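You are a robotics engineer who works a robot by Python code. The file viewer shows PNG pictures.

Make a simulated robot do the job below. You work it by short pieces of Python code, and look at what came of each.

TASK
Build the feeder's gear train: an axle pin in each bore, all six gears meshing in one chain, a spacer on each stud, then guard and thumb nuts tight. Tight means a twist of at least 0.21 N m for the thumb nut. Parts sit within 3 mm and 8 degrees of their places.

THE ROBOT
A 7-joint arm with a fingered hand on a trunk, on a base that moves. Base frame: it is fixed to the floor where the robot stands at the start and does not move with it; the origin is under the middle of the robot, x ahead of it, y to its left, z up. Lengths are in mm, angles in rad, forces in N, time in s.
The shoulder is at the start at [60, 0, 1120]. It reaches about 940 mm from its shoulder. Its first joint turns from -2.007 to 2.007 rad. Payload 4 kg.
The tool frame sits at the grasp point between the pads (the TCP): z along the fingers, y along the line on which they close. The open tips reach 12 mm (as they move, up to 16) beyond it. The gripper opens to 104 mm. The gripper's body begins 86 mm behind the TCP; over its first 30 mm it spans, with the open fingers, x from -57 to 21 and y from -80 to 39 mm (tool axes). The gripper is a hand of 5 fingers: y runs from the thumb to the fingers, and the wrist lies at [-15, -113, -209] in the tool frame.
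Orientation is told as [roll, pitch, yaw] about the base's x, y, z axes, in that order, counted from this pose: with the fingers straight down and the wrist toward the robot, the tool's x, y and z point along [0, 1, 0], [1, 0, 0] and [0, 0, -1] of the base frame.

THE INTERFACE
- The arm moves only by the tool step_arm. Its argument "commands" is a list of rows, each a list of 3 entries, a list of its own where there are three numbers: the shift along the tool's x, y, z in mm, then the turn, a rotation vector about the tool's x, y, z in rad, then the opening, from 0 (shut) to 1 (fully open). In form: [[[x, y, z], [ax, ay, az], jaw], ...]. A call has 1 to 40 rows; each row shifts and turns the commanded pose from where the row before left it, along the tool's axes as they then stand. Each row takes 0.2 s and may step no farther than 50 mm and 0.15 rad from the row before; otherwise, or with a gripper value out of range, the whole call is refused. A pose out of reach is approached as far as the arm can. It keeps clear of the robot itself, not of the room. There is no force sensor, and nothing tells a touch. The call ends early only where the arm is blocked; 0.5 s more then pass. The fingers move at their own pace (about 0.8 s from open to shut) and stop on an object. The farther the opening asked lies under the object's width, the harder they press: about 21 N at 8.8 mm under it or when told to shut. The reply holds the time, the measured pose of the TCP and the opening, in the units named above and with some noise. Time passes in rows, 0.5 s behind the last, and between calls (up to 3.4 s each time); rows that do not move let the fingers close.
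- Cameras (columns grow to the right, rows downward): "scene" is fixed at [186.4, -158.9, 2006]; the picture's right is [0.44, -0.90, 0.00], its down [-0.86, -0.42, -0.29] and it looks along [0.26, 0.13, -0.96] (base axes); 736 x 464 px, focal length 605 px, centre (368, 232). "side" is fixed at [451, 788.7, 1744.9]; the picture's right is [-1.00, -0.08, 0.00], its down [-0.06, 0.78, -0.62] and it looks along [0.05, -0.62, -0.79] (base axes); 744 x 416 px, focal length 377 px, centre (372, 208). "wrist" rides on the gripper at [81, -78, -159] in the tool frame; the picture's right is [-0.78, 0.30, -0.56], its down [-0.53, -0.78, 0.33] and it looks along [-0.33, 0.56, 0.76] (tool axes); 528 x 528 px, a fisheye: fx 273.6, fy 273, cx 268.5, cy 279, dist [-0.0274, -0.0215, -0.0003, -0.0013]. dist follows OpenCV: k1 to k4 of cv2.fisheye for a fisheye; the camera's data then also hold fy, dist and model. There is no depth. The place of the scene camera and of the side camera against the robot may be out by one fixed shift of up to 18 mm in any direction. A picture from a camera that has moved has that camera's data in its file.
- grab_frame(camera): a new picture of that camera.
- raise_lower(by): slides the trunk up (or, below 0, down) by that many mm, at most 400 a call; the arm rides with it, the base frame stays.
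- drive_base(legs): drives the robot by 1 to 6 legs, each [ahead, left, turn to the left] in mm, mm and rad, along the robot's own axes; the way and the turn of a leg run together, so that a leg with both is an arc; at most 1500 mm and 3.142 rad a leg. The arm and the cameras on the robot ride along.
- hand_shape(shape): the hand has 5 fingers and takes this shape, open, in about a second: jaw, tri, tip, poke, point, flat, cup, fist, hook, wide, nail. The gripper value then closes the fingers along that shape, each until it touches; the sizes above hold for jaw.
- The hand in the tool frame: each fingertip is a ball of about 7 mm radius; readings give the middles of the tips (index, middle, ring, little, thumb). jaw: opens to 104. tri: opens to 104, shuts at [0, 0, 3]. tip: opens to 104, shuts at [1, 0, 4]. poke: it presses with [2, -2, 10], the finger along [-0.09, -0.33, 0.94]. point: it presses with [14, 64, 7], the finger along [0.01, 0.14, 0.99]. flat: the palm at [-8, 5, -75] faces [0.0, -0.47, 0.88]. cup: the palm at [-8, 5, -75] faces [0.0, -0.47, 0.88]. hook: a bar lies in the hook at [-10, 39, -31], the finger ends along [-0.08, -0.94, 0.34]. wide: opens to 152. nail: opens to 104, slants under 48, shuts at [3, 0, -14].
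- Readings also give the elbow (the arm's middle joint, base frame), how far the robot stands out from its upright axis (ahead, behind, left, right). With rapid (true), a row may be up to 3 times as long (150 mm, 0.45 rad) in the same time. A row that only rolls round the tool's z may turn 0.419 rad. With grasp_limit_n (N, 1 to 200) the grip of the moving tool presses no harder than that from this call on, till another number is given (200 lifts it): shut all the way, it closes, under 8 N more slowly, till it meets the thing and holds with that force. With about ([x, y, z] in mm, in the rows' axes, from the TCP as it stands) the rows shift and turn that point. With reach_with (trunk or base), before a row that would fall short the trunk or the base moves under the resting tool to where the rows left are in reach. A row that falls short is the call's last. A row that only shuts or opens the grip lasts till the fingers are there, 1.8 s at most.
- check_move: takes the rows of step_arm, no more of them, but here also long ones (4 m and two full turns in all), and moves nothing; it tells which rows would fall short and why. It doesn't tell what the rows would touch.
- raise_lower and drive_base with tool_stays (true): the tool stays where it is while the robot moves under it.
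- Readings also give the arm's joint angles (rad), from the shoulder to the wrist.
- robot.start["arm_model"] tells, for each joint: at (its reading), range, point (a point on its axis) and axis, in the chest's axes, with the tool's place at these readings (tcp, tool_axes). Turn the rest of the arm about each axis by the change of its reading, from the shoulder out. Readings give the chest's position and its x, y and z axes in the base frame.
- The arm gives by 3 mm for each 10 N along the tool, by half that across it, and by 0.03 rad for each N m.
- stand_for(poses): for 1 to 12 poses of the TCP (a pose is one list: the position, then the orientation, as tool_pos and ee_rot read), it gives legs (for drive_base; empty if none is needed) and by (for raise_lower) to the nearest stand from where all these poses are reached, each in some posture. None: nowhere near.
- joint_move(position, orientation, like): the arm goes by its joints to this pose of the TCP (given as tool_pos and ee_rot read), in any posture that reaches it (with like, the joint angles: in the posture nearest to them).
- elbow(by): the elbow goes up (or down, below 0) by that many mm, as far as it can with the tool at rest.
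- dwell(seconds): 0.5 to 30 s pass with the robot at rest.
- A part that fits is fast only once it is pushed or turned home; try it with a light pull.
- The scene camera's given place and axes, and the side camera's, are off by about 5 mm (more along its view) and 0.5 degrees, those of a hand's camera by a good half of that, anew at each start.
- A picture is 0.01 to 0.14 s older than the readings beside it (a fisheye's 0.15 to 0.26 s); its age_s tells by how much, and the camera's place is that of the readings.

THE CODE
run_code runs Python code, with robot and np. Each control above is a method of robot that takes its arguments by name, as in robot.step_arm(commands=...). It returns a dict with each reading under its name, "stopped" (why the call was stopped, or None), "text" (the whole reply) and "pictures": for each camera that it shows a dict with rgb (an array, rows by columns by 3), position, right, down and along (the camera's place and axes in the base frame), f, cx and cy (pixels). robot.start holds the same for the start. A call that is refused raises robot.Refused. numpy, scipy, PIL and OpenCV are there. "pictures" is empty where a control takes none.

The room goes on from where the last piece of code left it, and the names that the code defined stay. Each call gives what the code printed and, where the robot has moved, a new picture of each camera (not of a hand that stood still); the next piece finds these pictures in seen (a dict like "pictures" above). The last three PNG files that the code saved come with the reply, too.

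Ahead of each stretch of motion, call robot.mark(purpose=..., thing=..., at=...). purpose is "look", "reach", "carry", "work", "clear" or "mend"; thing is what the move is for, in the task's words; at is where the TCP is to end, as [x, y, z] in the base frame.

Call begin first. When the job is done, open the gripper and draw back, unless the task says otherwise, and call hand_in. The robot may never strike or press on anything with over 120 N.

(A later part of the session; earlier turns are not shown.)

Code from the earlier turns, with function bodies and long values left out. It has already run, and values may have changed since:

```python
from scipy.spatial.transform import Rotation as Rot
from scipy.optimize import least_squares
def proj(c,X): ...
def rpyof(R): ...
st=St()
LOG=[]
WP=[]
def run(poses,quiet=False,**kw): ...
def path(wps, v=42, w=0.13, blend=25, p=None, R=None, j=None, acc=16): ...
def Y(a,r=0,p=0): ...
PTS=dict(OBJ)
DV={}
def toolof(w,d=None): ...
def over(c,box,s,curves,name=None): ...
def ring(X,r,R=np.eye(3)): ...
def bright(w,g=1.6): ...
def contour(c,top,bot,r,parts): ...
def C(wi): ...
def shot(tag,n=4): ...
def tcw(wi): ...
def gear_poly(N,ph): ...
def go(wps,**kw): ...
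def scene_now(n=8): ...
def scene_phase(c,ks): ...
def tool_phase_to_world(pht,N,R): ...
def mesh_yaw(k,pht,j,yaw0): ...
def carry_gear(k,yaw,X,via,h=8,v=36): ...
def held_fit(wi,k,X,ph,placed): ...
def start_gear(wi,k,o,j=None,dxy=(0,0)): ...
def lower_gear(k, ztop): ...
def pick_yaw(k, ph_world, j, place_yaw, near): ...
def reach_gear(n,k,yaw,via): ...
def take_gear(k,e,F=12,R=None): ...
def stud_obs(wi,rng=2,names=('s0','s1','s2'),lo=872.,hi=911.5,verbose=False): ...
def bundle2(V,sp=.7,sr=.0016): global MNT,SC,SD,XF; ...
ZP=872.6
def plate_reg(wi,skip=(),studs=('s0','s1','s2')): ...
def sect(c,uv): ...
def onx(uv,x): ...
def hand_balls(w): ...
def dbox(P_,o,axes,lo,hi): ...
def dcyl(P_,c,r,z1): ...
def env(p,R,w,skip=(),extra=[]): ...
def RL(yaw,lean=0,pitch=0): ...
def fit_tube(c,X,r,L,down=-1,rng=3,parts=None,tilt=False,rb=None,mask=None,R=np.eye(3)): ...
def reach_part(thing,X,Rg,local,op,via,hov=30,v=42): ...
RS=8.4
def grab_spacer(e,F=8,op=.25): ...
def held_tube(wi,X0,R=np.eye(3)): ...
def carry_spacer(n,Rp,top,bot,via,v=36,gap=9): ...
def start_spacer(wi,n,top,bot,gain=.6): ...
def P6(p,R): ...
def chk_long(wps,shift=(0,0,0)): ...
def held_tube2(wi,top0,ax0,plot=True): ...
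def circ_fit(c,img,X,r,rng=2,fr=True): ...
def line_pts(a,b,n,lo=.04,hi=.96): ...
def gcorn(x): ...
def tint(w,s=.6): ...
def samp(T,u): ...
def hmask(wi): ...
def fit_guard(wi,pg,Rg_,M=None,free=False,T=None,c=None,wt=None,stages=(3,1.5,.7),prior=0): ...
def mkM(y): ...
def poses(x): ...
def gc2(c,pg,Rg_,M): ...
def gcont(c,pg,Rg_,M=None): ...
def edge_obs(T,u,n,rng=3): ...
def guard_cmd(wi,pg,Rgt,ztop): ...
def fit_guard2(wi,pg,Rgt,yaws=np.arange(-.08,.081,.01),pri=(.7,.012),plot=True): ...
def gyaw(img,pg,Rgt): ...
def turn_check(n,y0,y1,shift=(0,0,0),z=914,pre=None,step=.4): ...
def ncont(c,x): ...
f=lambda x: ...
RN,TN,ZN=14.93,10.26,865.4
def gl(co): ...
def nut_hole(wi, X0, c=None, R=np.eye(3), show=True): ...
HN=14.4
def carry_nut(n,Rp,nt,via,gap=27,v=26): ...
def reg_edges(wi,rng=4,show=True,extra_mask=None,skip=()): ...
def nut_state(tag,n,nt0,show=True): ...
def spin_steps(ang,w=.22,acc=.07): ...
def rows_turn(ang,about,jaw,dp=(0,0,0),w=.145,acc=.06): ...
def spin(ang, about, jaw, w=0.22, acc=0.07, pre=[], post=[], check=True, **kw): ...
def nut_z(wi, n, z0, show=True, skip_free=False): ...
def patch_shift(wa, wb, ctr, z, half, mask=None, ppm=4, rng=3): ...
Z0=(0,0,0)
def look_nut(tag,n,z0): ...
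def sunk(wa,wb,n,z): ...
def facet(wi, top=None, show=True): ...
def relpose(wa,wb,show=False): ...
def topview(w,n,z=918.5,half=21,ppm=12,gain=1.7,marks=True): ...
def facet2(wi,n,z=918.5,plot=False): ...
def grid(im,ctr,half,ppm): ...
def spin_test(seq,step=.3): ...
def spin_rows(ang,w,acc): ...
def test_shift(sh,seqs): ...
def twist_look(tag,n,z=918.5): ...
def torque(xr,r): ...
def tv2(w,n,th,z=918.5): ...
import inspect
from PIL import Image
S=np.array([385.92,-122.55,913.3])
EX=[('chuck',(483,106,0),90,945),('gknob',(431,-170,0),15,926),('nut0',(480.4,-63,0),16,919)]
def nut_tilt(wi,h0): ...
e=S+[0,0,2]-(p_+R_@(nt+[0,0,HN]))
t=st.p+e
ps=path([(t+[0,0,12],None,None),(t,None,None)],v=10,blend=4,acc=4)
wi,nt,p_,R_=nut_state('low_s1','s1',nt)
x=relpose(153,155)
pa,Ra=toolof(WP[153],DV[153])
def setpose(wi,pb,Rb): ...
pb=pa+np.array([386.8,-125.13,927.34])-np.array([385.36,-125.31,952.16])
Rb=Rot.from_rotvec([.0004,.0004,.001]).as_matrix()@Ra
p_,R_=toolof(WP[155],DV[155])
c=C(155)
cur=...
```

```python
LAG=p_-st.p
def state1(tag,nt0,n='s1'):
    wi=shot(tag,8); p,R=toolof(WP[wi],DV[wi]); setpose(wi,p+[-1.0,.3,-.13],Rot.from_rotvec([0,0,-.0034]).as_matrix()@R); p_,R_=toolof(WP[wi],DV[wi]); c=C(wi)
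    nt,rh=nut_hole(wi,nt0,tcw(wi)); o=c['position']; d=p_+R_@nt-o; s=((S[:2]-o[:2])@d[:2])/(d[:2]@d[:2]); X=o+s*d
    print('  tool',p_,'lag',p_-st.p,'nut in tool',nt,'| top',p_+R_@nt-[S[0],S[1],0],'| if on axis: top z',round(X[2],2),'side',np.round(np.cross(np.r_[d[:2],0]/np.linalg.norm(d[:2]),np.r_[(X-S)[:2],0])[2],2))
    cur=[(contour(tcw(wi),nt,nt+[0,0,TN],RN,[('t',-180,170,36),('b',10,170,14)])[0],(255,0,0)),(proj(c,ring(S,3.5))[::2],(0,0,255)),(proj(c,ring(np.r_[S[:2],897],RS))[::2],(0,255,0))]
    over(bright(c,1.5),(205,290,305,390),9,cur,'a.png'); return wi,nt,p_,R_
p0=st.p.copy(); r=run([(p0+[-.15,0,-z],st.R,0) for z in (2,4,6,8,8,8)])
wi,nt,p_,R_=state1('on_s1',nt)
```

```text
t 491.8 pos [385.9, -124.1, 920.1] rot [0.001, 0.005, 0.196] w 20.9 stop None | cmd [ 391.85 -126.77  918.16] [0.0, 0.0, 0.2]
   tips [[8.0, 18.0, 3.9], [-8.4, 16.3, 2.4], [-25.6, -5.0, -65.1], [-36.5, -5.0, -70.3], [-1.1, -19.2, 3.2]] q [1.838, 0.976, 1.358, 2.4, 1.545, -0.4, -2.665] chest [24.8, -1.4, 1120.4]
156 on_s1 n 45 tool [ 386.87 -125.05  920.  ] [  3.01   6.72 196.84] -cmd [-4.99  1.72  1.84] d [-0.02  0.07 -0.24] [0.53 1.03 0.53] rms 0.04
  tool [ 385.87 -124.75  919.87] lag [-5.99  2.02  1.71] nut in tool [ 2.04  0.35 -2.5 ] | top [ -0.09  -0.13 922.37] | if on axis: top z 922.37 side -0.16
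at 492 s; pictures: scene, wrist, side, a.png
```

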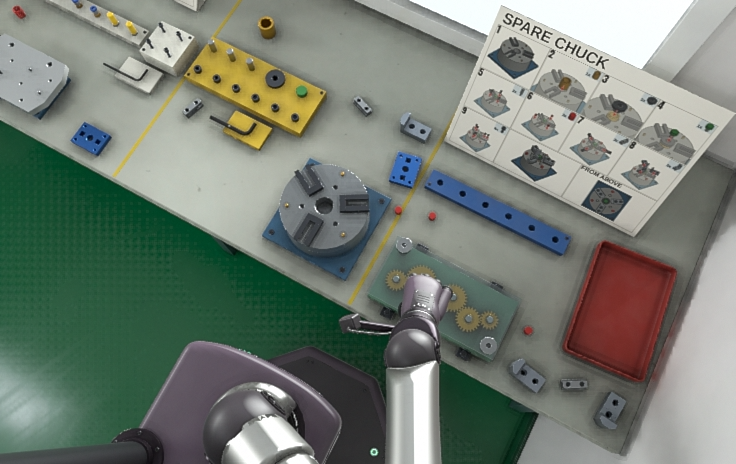

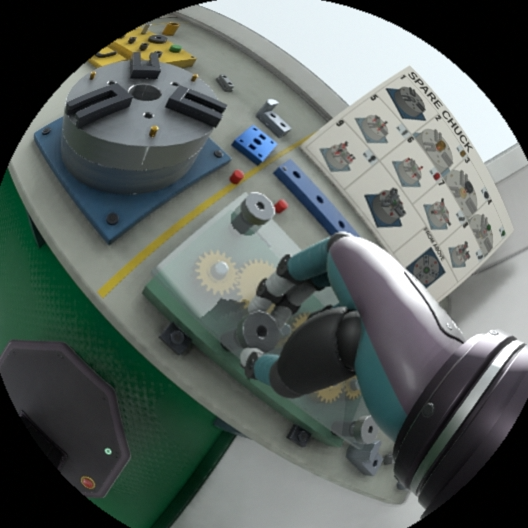

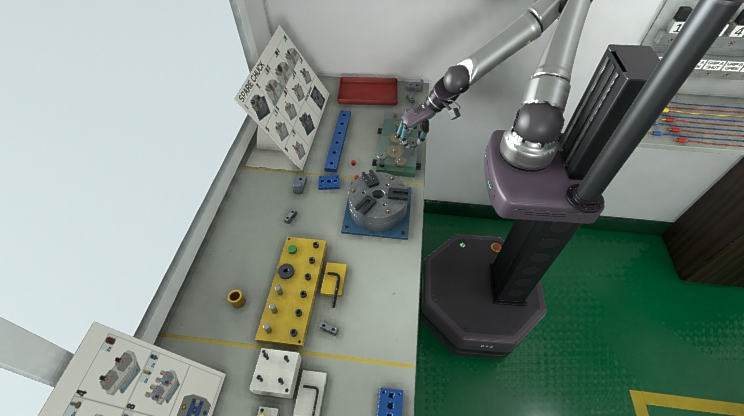

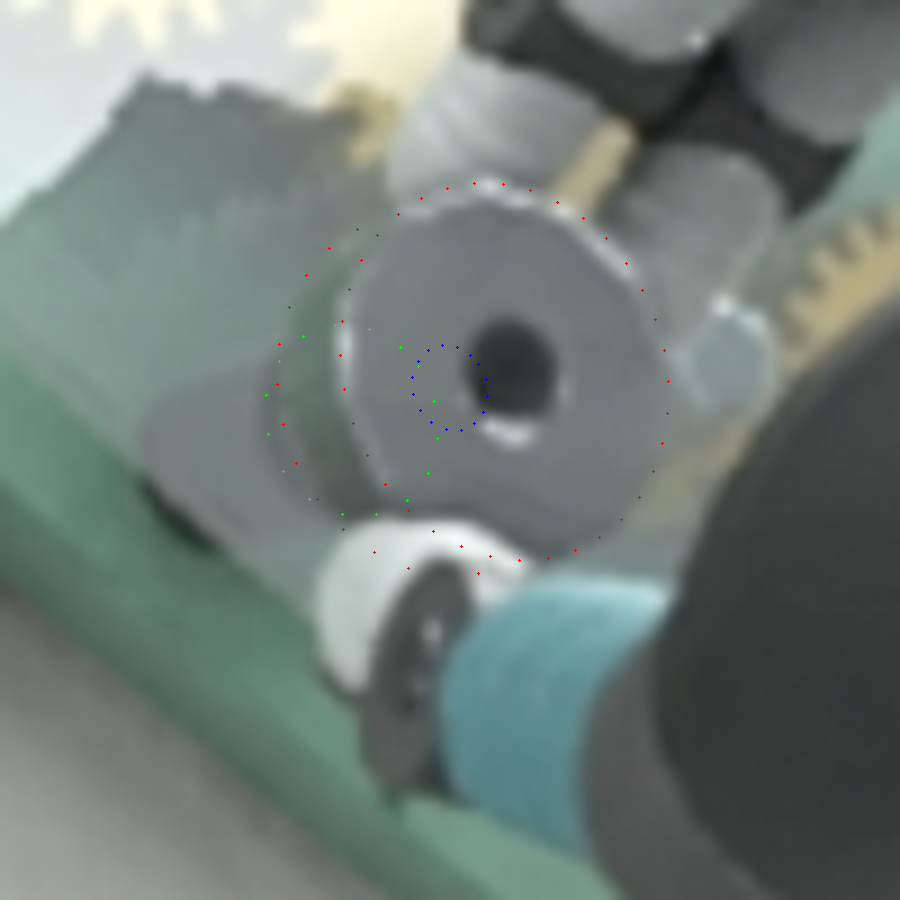

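```python
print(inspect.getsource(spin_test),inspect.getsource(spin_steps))
for l in LOG[-34:]:
    print(l[3]['clock'],l[0].round(1),round(rpyof(l[1])[2],2),l[2],l[3]['tool_pos'],l[3]['gripper_width'],np.round(l[3]['joint_angles'],2) if 'joint_angles' in l[3] else '')
```

```text
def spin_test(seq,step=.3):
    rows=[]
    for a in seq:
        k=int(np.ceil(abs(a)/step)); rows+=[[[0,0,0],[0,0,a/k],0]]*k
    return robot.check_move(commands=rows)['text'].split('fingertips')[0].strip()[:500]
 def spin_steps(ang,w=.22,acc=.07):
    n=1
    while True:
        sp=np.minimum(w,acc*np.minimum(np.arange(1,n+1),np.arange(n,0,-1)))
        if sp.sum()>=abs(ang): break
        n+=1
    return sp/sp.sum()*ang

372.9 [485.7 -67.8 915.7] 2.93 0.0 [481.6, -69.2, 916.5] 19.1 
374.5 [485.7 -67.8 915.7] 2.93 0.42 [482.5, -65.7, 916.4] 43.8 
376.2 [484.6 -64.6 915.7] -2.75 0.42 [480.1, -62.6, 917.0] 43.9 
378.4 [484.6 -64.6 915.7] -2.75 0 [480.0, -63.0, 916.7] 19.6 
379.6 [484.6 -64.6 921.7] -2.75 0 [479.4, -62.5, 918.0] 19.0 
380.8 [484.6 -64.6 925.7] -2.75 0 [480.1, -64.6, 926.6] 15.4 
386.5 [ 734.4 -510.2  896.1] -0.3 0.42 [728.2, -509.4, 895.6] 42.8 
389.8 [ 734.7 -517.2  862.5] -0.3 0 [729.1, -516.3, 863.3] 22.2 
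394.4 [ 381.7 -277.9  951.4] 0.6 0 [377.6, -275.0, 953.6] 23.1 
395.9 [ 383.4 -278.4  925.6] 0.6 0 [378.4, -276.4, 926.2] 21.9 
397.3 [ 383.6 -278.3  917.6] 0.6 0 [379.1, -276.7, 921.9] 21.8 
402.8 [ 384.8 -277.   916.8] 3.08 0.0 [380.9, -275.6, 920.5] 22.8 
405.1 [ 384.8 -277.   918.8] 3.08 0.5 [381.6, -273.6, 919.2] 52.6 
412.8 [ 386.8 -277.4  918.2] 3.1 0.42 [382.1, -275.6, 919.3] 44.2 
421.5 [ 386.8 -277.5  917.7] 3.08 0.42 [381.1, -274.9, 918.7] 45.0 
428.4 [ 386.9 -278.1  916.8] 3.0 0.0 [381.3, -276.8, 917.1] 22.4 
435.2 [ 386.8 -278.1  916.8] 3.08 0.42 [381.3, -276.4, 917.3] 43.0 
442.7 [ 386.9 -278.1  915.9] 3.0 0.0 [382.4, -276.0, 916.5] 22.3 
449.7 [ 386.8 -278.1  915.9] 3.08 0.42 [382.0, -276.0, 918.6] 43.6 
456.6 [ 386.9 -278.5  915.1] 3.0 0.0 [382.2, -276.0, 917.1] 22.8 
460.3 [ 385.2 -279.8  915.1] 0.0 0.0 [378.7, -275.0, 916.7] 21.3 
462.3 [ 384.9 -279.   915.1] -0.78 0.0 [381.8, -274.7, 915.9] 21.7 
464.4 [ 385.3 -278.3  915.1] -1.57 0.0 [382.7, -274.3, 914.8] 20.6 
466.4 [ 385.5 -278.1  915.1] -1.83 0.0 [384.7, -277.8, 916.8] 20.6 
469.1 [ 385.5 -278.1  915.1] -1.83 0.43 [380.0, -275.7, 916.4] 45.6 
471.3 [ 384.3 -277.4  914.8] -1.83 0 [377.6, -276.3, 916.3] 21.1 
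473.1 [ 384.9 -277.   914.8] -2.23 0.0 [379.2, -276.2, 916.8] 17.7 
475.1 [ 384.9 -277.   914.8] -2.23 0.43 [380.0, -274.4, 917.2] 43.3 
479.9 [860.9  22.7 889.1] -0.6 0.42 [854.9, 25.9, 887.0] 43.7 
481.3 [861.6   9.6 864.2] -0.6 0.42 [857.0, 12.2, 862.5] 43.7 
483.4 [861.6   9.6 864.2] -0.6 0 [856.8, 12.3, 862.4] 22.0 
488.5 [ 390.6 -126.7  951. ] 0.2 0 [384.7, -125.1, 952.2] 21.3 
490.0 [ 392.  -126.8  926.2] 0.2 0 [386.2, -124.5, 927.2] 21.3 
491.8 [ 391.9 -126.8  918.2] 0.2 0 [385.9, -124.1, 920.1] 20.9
at 492 s; pictures: none, as the robot has not moved
```

```python
print(spin_test([3.4,-6.2],.35)); print(spin_test([3.4,-6.0],.35))
for yw in np.arange(-3.2,3.2,.4):
    Rr=Y(yw); print(round(yw,1),env(np.r_[S[:2],916.5]-Rr@np.array([1,.5,0]),Rr,44,skip=('n1','sp0','sp1','knob'),extra=EX),end='; ')
```

```text
every row is in reach
every row is in reach
-3.2 (np.float64(23.0), 'gknob'); -2.8 (np.float64(36.6), 'gknob'); -2.4 (np.float64(42.5), 'gknob'); -2.0 (np.float64(30.5), 'gknob'); -1.6 (np.float64(16.2), 'gknob'); -1.2 (np.float64(5.7), 'gknob'); -0.8 (np.float64(6.2), 'gknob'); -0.4 (np.float64(4.9), 'gknob'); -0.0 (np.float64(15.0), 'gknob'); 0.4 (np.float64(27.6), 'gknob'); 0.8 (np.float64(29.0), 'gknob'); 1.2 (np.float64(34.0), 'gknob'); 1.6 (np.float64(20.5), 'gknob'); 2.0 (np.float64(10.0), 'gknob'); 2.4 (np.float64(7.5), 'gknob'); 2.8 (np.float64(14.4), 'gknob');
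at 492 s; pictures: scene, wrist, side
```

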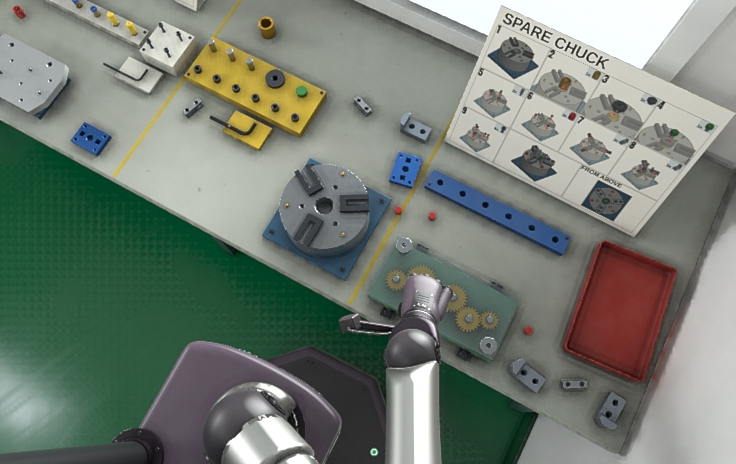

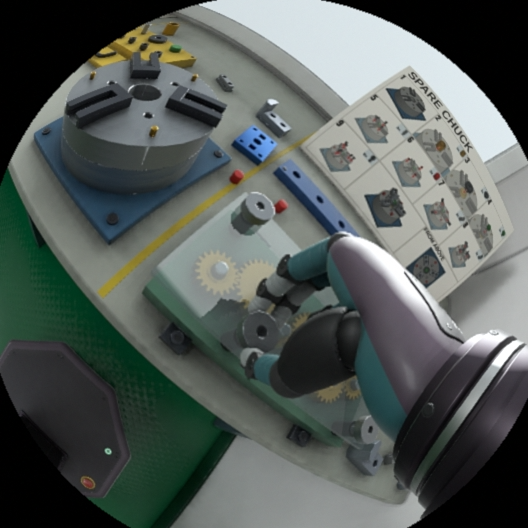

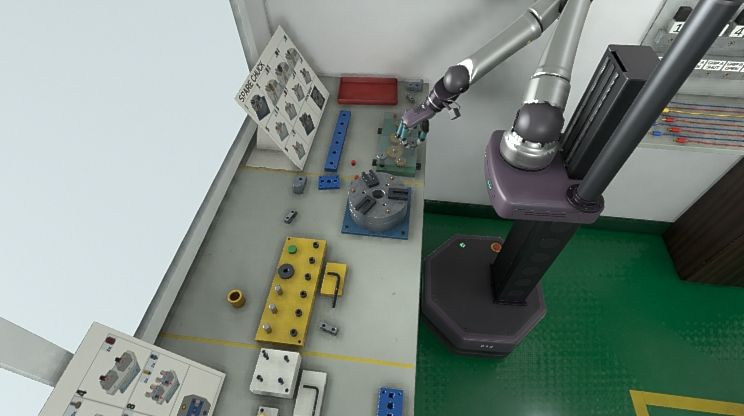

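```python
AB=np.array([1.7,.5])
robot.mark(purpose='work',thing='thumb nut',at=[float(v) for v in st.p-[0,0,3]])
r=spin(3.4,AB,0,w=.2,acc=.06,pre=[((0,0,-.6),0)],post=[(Z0,0),(Z0,0)],grasp_limit_n=14)
wi,z,im=look_nut('t1_s1','s1',922.5); Image.fromarray(im).save('a.png'); print(nut_hole(wi,[1,1,-2.5],tcw(wi)))
```

```text
t 496.5 pos [387.4, -120.5, 919.1] rot [-0.002, -0.007, 3.086] w 20.8 stop None | cmd [ 392.6  -123.34  917.56] [0.0, 0.0, 3.083]
   tips [[7.5, 18.9, 3.7], [-9.5, 16.2, 4.7], [-25.6, -5.0, -65.1], [-36.5, -5.0, -70.3], [0.5, -17.9, 3.5]] q [1.056, 1.052, 1.138, 1.808, 2.372, -1.648, 0.501] chest [24.4, -1.0, 1118.4]
157 t1_s1 unregistered; tool [ 388.55 -120.93  920.31] [  -3.08   -5.88 3085.66] -cmd [-4.06  2.41  2.75]
157 t1_s1 pts 133 score 6.01 tool [ 387.38 -118.36  918.59] [  -2.55   -7.12 3083.69] -cmd [-5.23  4.98  1.03] read [387.4, -120.5, 919.1]
157 t1_s1 yaw 3.08 nut top [922.49  -1.15] spacer foot [-0.91 -1.05] in tool [ 3.44  0.44 -3.9 ]
(array([ 2.85,  1.04, -2.5 ]), np.float64(4.065298179797198))
at 497 s; pictures: scene, wrist, side, a.png
```

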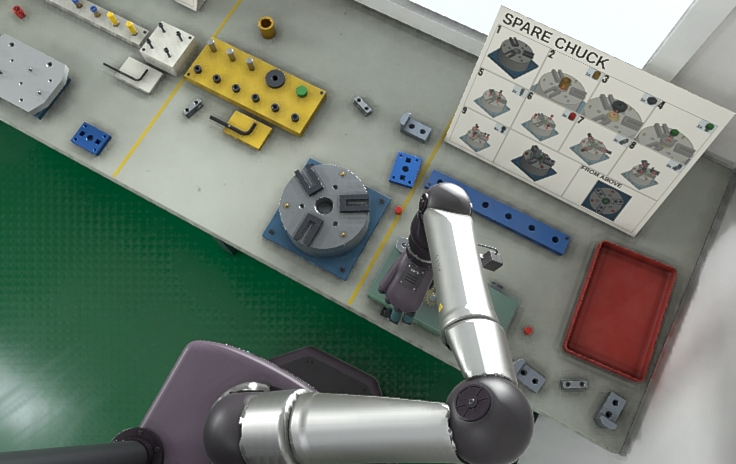

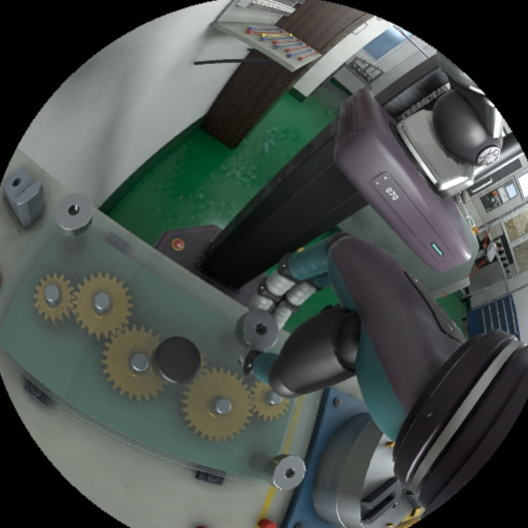

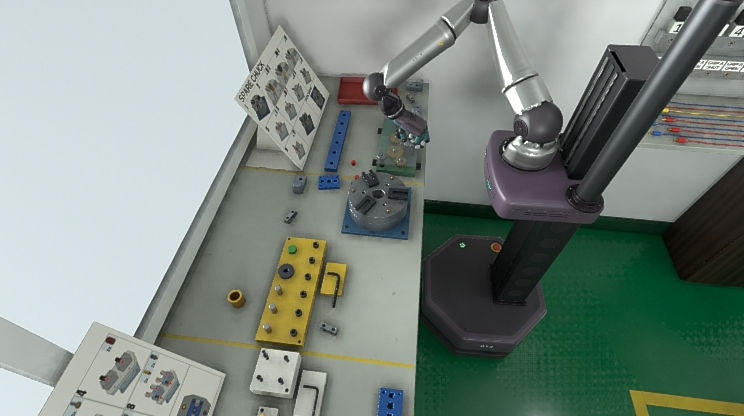

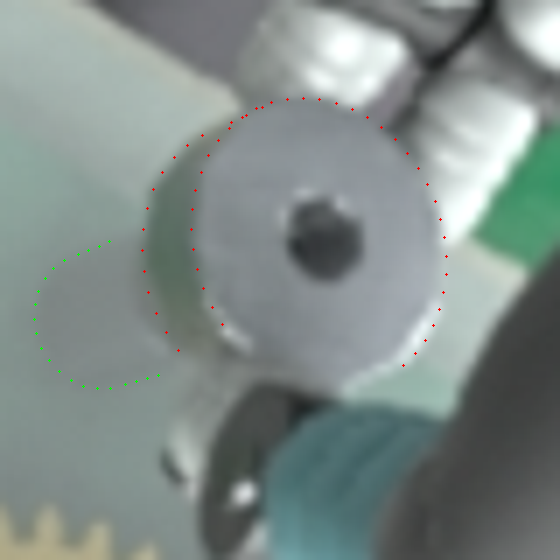

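```python
AB=np.array([.8,.8]); JO=.4; tot=3.4
sh=np.r_[np.array([391.6,-125.4])-(st.p+st.R@np.r_[AB,0])[:2],0.]; print(sh)
r=spin(-6.2,AB,JO,w=.33,acc=.1,pre=[(Z0,JO),(sh,JO)],post=[(Z0,.33),(Z0,0),(Z0,0)])
wi,z,im=look_nut('g2_s1','s1',922.5); Image.fromarray(im).save('a.png'); print(nut_hole(wi,[1,1,-2.5],tcw(wi)))
```

```text
[-0.16 -1.31  0.  ]
t 505.2 pos [386.8, -121.2, 920.5] rot [-0.003, -0.006, 2.996] w 21.1 stop None | cmd [ 392.5  -124.72  917.56] [0.0, 0.0, 3.0]
   tips [[9.3, 17.5, 4.1], [-9.0, 17.1, 5.0], [-24.7, -6.2, -62.7], [-35.8, -7.1, -69.2], [-0.6, -17.1, 2.2]] q [0.799, 0.773, 0.675, 1.796, -0.436, 1.431, -2.89] chest [24.6, -0.6, 1118.3]
158 g2_s1 unregistered; tool [ 387.91 -122.05  919.36] [  -3.02   -5.26 2996.12] -cmd [-4.59  2.67  1.8 ]
158 g2_s1 pts 132 score 6.05 tool [ 387.14 -119.92  918.35] [  -2.89   -4.46 2992.  ] -cmd [-5.37  4.8   0.79] read [386.8, -121.2, 920.5]
158 g2_s1 yaw 2.99 nut top [923.2   -0.45] spacer foot [-0.73 -0.67] in tool [ 2.45  0.51 -4.85]
(array([ 1.41,  1.45, -2.5 ]), np.float64(4.005348706874727))
at 505 s; pictures: scene, wrist, side, a.png
```

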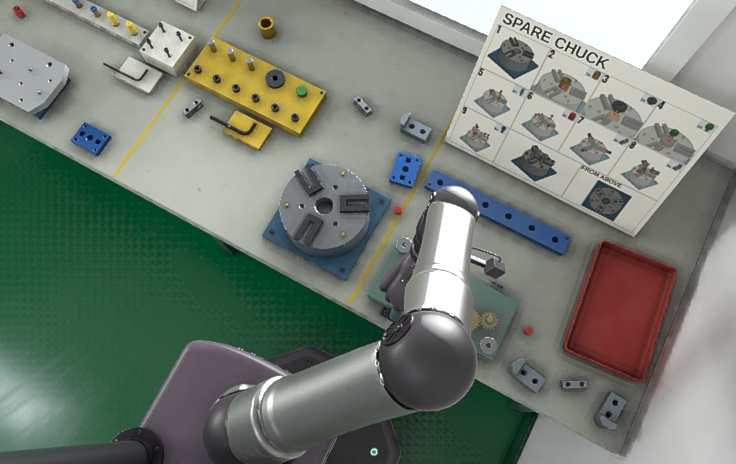

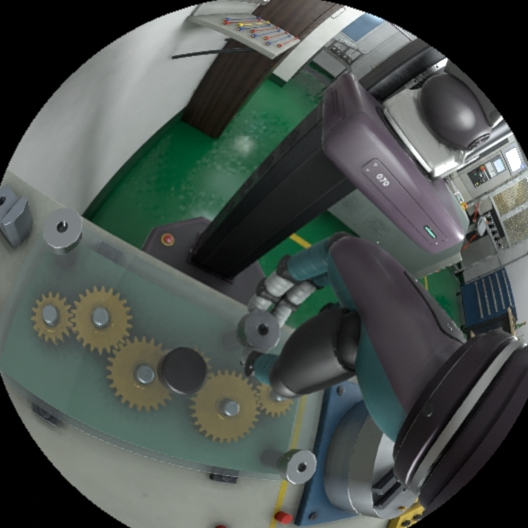

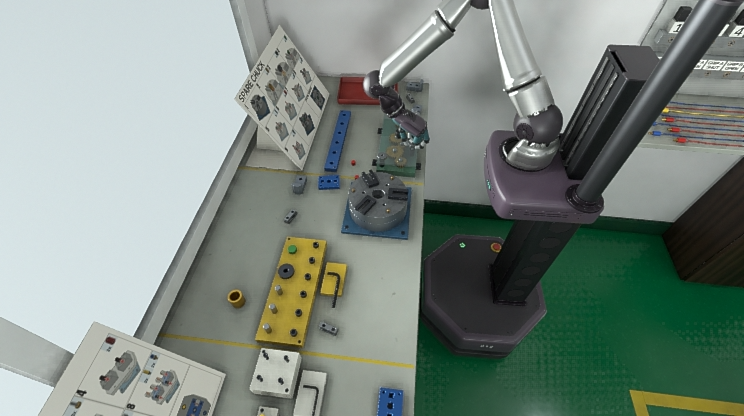

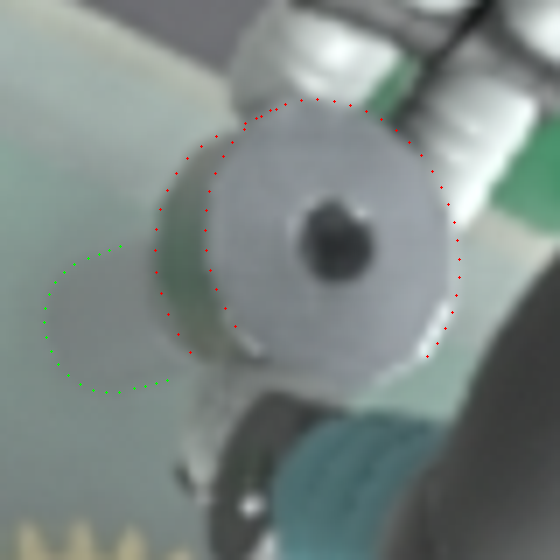

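```python
def cycle(dz,tag,z0):
    r=spin(6.2,AB,0,w=.27,acc=.09,post=[(Z0,0),(Z0,JO),(Z0,JO)])
    if r['stopped']: return None
    r=spin(-6.2,AB,JO,w=.36,acc=.1,post=[((0,0,-dz),JO),(Z0,.33),(Z0,0),(Z0,0)])
    wi,z,im=look_nut(tag,'s1',z0); Image.fromarray(im).save('a.png'); print(nut_hole(wi,[1,1,-2.5],tcw(wi))); return wi
wa=158; wi=cycle(.6,'g3_s1',921.5); tot+=6.2
sunk(wa,wi,'s1',922); print(tot)
```

```text
t 513.0 pos [387.4, -121.9, 918.8] rot [0.002, -0.002, 3.082] w 41.7 stop None | cmd [ 392.45 -124.65  917.56] [0.0, 0.0, 3.083]
   tips [[9.1, 27.6, 4.4], [-8.7, 28.4, 4.0], [-24.6, -7.0, -55.0], [-36.3, -8.0, -62.0], [0.4, -29.1, 3.1]] q [1.077, 1.087, 1.173, 1.81, 2.34, -1.669, 0.529] chest [25.1, 0.2, 1120.5]
t 520.2 pos [386.6, -122.9, 918.7] rot [-0.001, -0.008, 2.999] w 22.0 stop None | cmd [ 392.5  -124.72  916.96] [0.0, 0.0, 3.0]
   tips [[9.5, 17.4, 5.3], [-8.7, 15.2, 3.8], [-24.9, -6.8, -58.6], [-35.8, -8.2, -63.5], [0.8, -18.4, 2.4]] q [1.065, 1.037, 1.11, 1.798, -0.721, 1.614, -2.611] chest [24.8, -0.2, 1120.5]
159 g3_s1 unregistered; tool [ 387.26 -122.04  917.66] [  -2.65   -8.24 2999.14] -cmd [-5.25  2.68  0.7 ]
159 g3_s1 pts 130 score 6.0 tool [ 386.04 -119.92  917.9 ] [  -2.17   -8.06 2994.44] -cmd [-6.47  4.8   0.94] read [386.6, -122.9, 918.7]
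159 g3_s1 yaw 2.99 nut top [921.88  -0.84] spacer foot [ 0.29 -0.42] in tool [ 2.03 -0.84 -4.  ]
(array([ 1.33,  0.13, -2.5 ]), np.float64(4.010114144261371))
sunk 158 159 0.87 mm 0.98 0.98
9.6
at 520 s; pictures: scene, wrist, side, a.png
```

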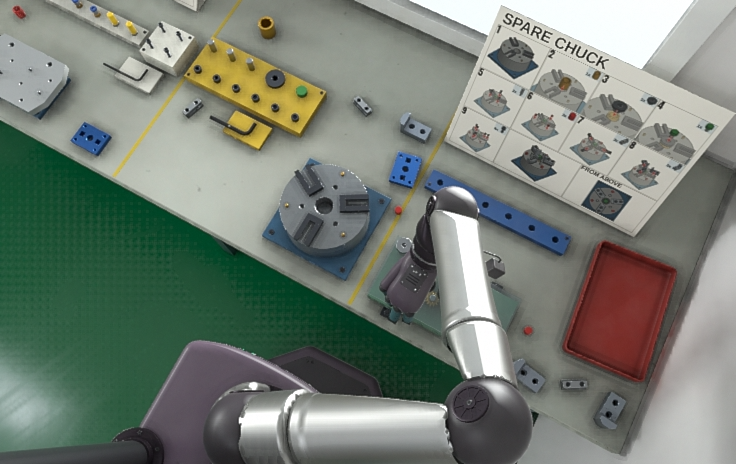

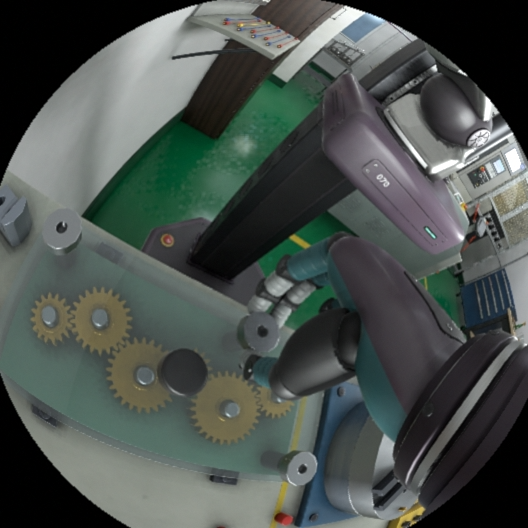

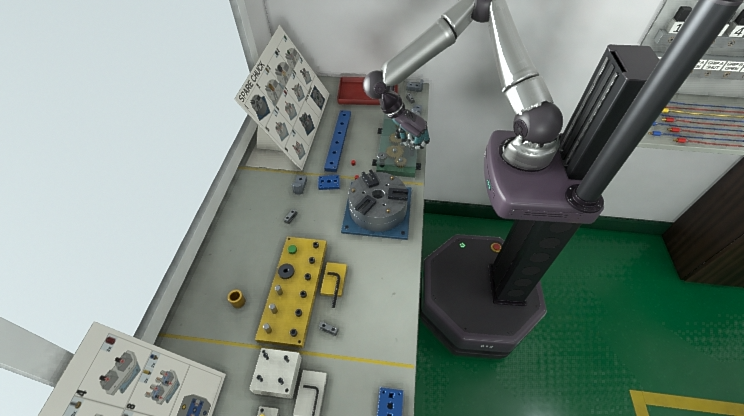

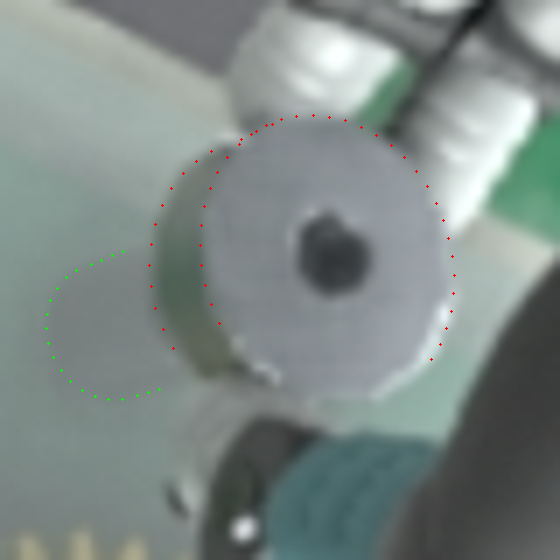

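```python
wa=wi; wi=cycle(.9,'g4_s1',920.5); tot+=6.2
sunk(wa,wi,'s1',921); sunk(158,wi,'s1',921.5); print(tot)
```

```text
t 526.8 pos [387.3, -122.0, 919.8] rot [0.0, -0.005, 3.085] w 43.2 stop None | cmd [ 392.45 -124.65  916.96] [0.0, 0.0, 3.083]
   tips [[8.6, 27.6, 3.2], [-8.7, 28.2, 3.7], [-23.6, -8.0, -57.2], [-35.8, -8.8, -61.9], [0.5, -28.7, 2.9]] q [0.808, 0.78, 0.716, 1.813, 2.644, -1.443, 0.229] chest [25.2, -0.0, 1120.2]
t 533.8 pos [385.3, -122.8, 916.2] rot [-0.001, -0.005, 3.0] w 20.7 stop None | cmd [ 392.5  -124.72  916.06] [0.0, 0.0, 3.0]
   tips [[10.2, 16.7, 3.6], [-8.0, 17.4, 4.7], [-25.1, -6.3, -62.8], [-35.6, -6.3, -68.8], [-0.7, -20.0, 2.3]] q [1.08, 1.063, 1.138, 1.801, -0.745, 1.628, -2.592] chest [24.9, -0.2, 1120.1]
160 g4_s1 unregistered; tool [ 387.65 -122.68  916.7 ] [  -2.59   -6.27 3000.42] -cmd [-4.86  2.04  0.64]
160 g4_s1 pts 131 score 5.87 tool [ 385.97 -120.17  917.2 ] [  -4.87   -6.75 2995.83] -cmd [-6.54  4.55  1.14] read [385.3, -122.8, 916.2]
160 g4_s1 yaw 3.0 nut top [922.09  -0.67] spacer foot [ 1.94 -0.6 ] in tool [ 1.87 -0.75 -4.9 ]
(array([ 0.81,  0.05, -2.5 ]), np.float64(4.02279437873525))
sunk 159 160 1.44 mm 0.98 0.98
sunk 158 160 2.37 mm 0.98 0.97
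15.8
at 534 s; pictures: scene, wrist, side, a.png
```

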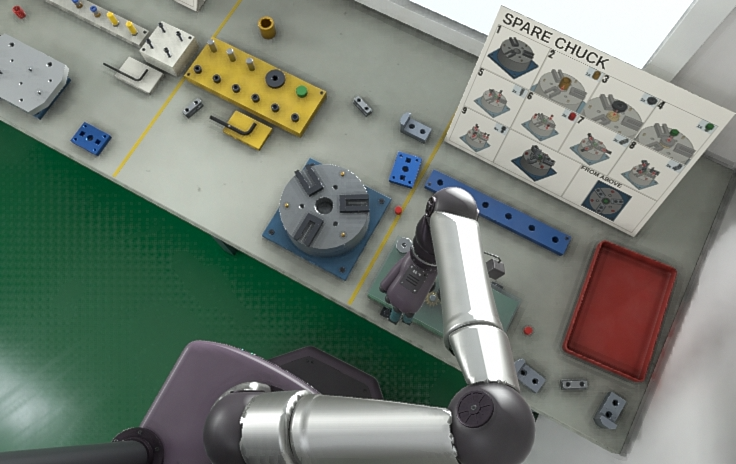

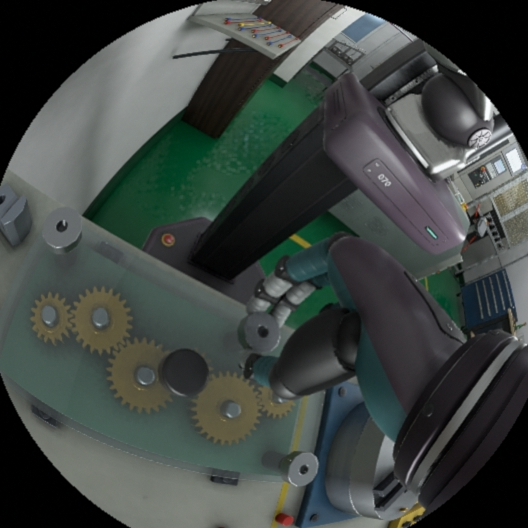

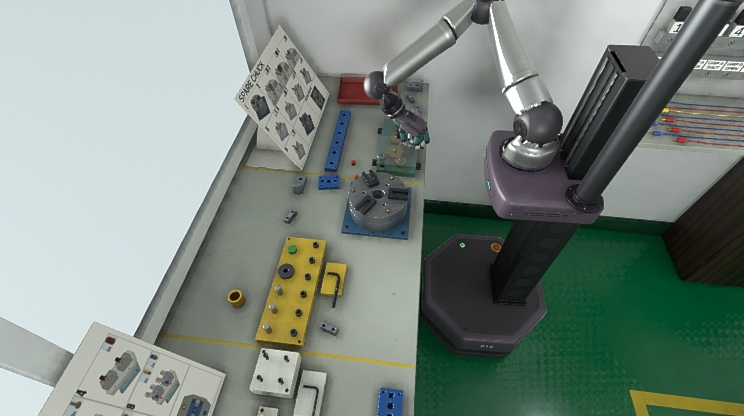

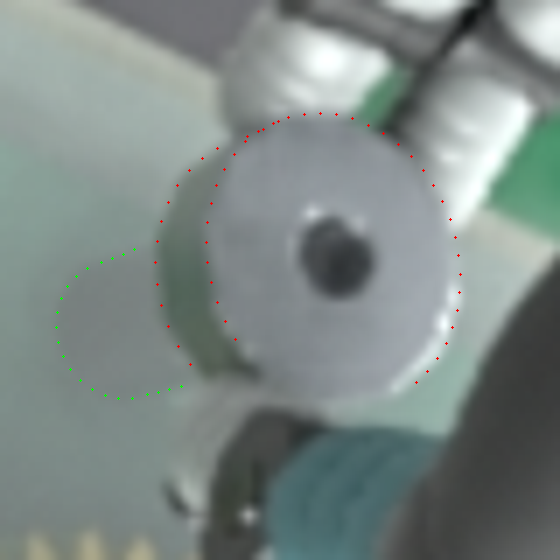

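```python
wa=wi
r=spin(6.2,AB,0,w=.27,acc=.09,post=[(Z0,0),(Z0,JO),(Z0,JO)]); tot+=6.2
assert not r['stopped']
sh=-Y(3.0)@np.array([.9,0,0])+[0,0,-1.0]
r=spin(-6.2,AB,JO,w=.36,acc=.1,post=[(sh,JO),(Z0,.33),(Z0,0),(Z0,0),(Z0,0)],grasp_limit_n=200); AB=np.array([1.7,.6])
wi,im=twist_look('g5_s1','s1',919.3); Image.fromarray(im).save('a.png')
sunk(wa,wi,'s1',920); sunk(158,wi,'s1',921); print(tot); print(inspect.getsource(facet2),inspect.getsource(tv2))
```

```text
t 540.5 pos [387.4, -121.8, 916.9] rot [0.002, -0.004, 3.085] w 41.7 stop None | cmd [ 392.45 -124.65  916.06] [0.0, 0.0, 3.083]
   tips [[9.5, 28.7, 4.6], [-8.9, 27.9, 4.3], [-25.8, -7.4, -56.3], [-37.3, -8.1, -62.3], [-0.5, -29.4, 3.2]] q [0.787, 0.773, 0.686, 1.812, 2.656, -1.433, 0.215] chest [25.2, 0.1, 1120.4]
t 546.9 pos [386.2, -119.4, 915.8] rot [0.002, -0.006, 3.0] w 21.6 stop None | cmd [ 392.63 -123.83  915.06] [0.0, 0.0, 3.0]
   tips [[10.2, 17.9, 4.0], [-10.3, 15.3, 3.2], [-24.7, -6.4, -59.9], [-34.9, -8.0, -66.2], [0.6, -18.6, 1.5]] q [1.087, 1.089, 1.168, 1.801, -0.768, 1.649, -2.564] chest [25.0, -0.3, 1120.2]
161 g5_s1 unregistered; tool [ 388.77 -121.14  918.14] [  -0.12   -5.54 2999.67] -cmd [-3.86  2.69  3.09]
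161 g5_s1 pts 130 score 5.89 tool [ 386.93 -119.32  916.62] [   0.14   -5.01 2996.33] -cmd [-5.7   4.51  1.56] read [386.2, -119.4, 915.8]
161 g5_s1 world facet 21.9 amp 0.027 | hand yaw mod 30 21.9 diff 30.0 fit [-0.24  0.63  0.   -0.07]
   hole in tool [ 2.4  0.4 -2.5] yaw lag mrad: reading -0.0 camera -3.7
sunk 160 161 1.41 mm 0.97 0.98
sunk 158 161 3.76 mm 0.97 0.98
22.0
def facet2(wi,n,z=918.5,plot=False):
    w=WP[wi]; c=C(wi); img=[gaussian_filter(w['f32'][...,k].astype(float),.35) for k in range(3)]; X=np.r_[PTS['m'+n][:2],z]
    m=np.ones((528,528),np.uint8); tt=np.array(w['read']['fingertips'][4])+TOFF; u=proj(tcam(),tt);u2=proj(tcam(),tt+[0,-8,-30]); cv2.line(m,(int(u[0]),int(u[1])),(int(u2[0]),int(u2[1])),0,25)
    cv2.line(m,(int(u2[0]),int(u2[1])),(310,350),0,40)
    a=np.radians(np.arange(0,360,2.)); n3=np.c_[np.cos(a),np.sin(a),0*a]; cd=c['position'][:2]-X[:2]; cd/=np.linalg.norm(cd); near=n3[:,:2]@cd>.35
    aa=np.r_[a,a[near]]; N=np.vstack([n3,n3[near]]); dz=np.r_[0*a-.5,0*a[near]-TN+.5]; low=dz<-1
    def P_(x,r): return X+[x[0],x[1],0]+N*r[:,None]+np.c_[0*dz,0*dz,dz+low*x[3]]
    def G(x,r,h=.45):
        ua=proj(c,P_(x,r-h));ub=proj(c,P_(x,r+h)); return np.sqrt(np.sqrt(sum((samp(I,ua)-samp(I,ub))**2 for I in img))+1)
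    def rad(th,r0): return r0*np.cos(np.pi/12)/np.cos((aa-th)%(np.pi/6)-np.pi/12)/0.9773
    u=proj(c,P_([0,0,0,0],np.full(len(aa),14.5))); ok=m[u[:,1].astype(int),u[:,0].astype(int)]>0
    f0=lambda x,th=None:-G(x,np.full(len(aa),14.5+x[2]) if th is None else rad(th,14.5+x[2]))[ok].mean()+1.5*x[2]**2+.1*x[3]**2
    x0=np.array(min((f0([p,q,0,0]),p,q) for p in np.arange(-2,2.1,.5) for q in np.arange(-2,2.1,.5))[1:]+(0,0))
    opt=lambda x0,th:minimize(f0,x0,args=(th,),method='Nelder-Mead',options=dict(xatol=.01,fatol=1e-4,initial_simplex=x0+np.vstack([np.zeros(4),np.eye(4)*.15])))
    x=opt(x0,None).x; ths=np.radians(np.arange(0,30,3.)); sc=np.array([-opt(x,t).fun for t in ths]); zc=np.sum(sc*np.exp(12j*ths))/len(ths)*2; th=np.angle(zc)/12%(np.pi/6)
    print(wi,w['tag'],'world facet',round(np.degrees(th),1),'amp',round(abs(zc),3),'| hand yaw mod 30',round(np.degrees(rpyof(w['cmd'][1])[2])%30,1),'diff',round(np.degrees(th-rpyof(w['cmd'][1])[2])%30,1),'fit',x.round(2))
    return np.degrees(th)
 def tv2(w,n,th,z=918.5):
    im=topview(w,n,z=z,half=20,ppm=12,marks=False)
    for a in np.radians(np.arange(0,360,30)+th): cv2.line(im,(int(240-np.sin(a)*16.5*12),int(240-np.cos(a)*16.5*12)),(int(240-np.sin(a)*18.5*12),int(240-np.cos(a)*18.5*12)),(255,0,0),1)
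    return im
at 547 s; pictures: scene, wrist, side, a.png
```

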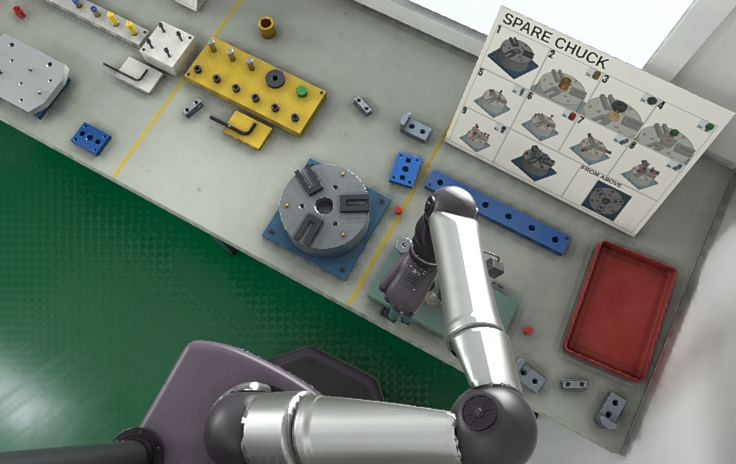

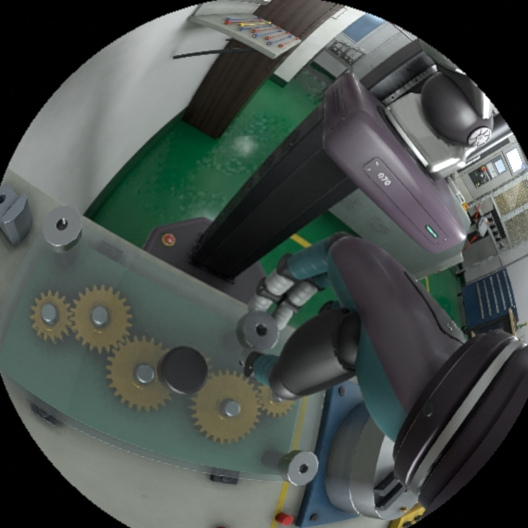

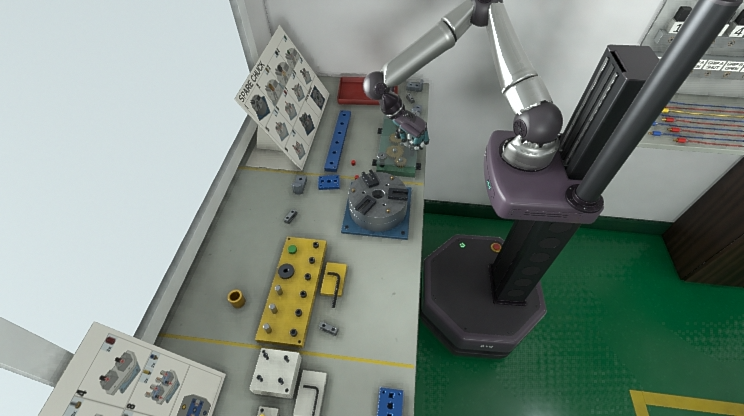

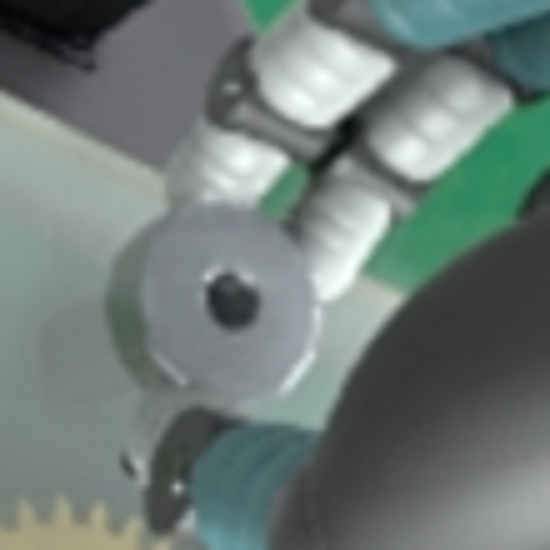

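```python
AB=np.array([2.0,.6])
r=spin(3.9,AB,0,w=.25,acc=.08,post=[(Z0,0),(Z0,0)]); tot+=3.9
wi,im=twist_look('t5_s1','s1',918.5); Image.fromarray(im).save('a.png'); print(tot)
```

```text
t 551.1 pos [384.1, -124.0, 915.7] rot [-0.005, 0.005, -0.898] w 20.0 stop None | cmd [ 389.82 -126.5   915.06] [0.0, 0.0, -0.9]
   tips [[9.2, 17.0, 3.9], [-8.4, 15.3, 3.1], [-24.9, -5.0, -65.2], [-37.2, -4.7, -70.9], [-0.6, -18.8, 1.8]] q [0.942, 0.403, 0.789, 2.496, 1.248, -0.681, -0.744] chest [24.7, 0.1, 1120.6]
162 t5_s1 n 22 tool [ 383.91 -123.28  916.46] [  -7.05    2.86 -894.93] -cmd [-5.91  3.22  1.4 ] d [-0.44  0.89 -0.09] [-1.89  0.57  3.27] rms 0.06
162 t5_s1 pts 72 score 6.2 tool [ 382.52 -123.34  918.54] [  -6.88    4.54 -898.18] -cmd [-7.3   3.16  3.49] read [384.1, -124.0, 915.7]
162 t5_s1 world facet 11.6 amp 0.067 | hand yaw mod 30 8.4 diff 3.2 fit [-1.18 -1.   -0.03 -0.59]
   hole in tool [ 4.23  0.18 -2.5 ] yaw lag mrad: reading 2.0 camera 1.8
25.9
at 551 s; pictures: scene, wrist, side, a.png
```

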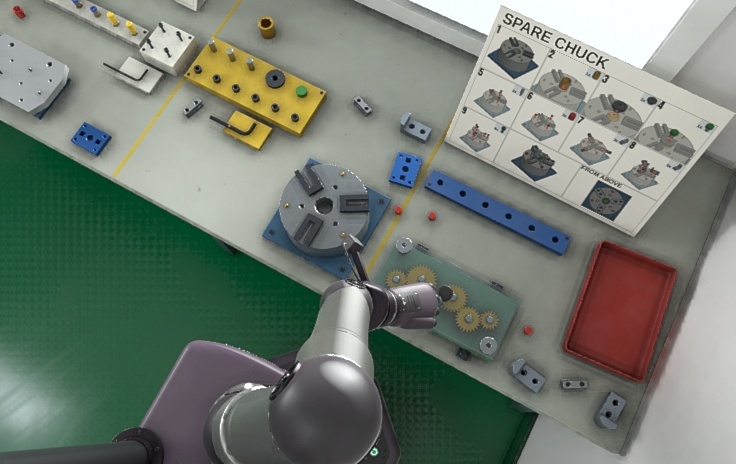

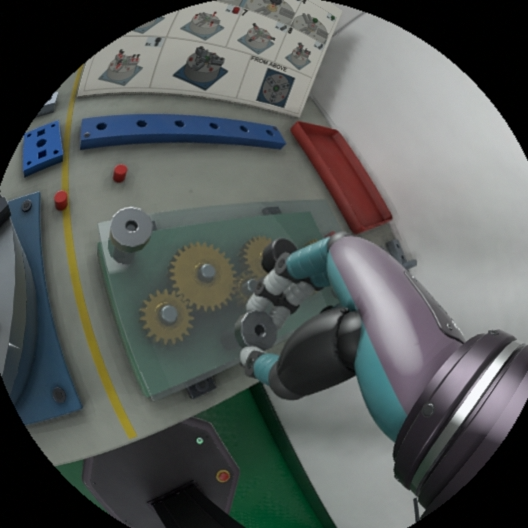

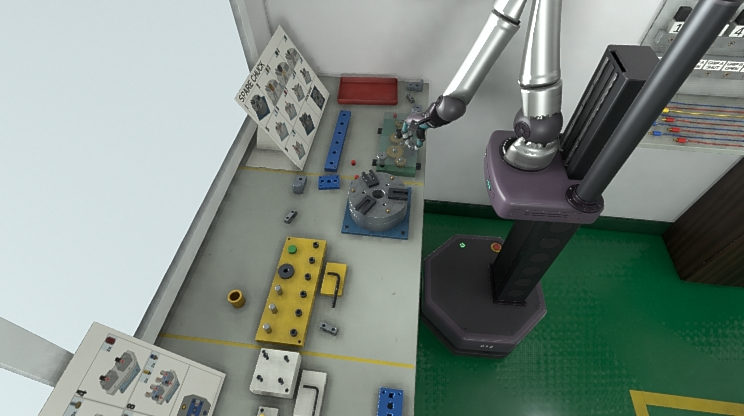

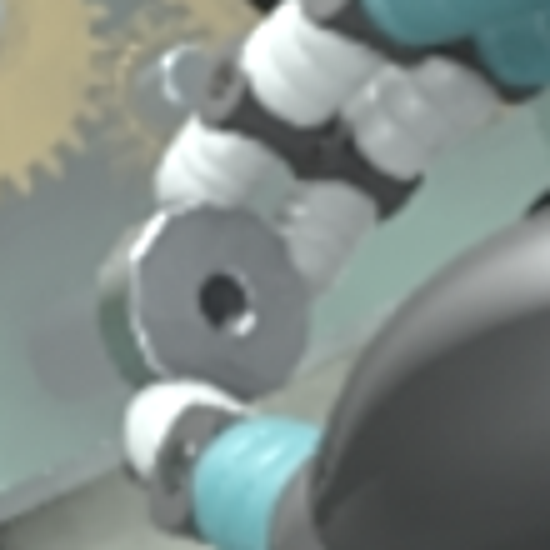

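```python
AB=np.array([3.0,.5])
r=spin(.7,AB,0,w=.16,acc=.06,post=[(Z0,0),(Z0,0)]); tot+=.7
wi,im=twist_look('t6_s1','s1',918.2); Image.fromarray(im).save('a.png'); print(tot)
```

```text
t 553.1 pos [383.9, -121.4, 915.9] rot [-0.005, -0.002, -1.597] w 19.7 stop None | cmd [ 389.49 -124.44  915.06] [0.0, 0.0, -1.6]
   tips [[8.0, 17.6, 4.0], [-8.6, 15.6, 4.4], [-24.9, -5.0, -65.2], [-37.2, -4.7, -70.9], [-1.9, -17.2, 2.2]] q [0.735, 0.546, 0.794, 2.295, 1.833, -1.089, -0.51] chest [24.6, -0.1, 1120.8]
163 t6_s1 unregistered; tool [ 382.97 -121.76  916.53] [   -6.88    -3.43 -1595.85] -cmd [-6.53  2.68  1.47]
163 t6_s1 pts 140 score 5.52 tool [ 382.12 -121.61  917.23] [   -6.94     0.62 -1600.21] -cmd [-7.37  2.83  2.17] read [383.9, -121.4, 915.9]
163 t6_s1 world facet 18.6 amp 0.081 | hand yaw mod 30 28.3 diff 20.2 fit [-1.1  -0.55 -0.03 -0.65]
   hole in tool [ 4.92  0.26 -2.5 ] yaw lag mrad: reading 3.0 camera -0.2
26.599999999999998
at 553 s; pictures: scene, wrist, side, a.png
```

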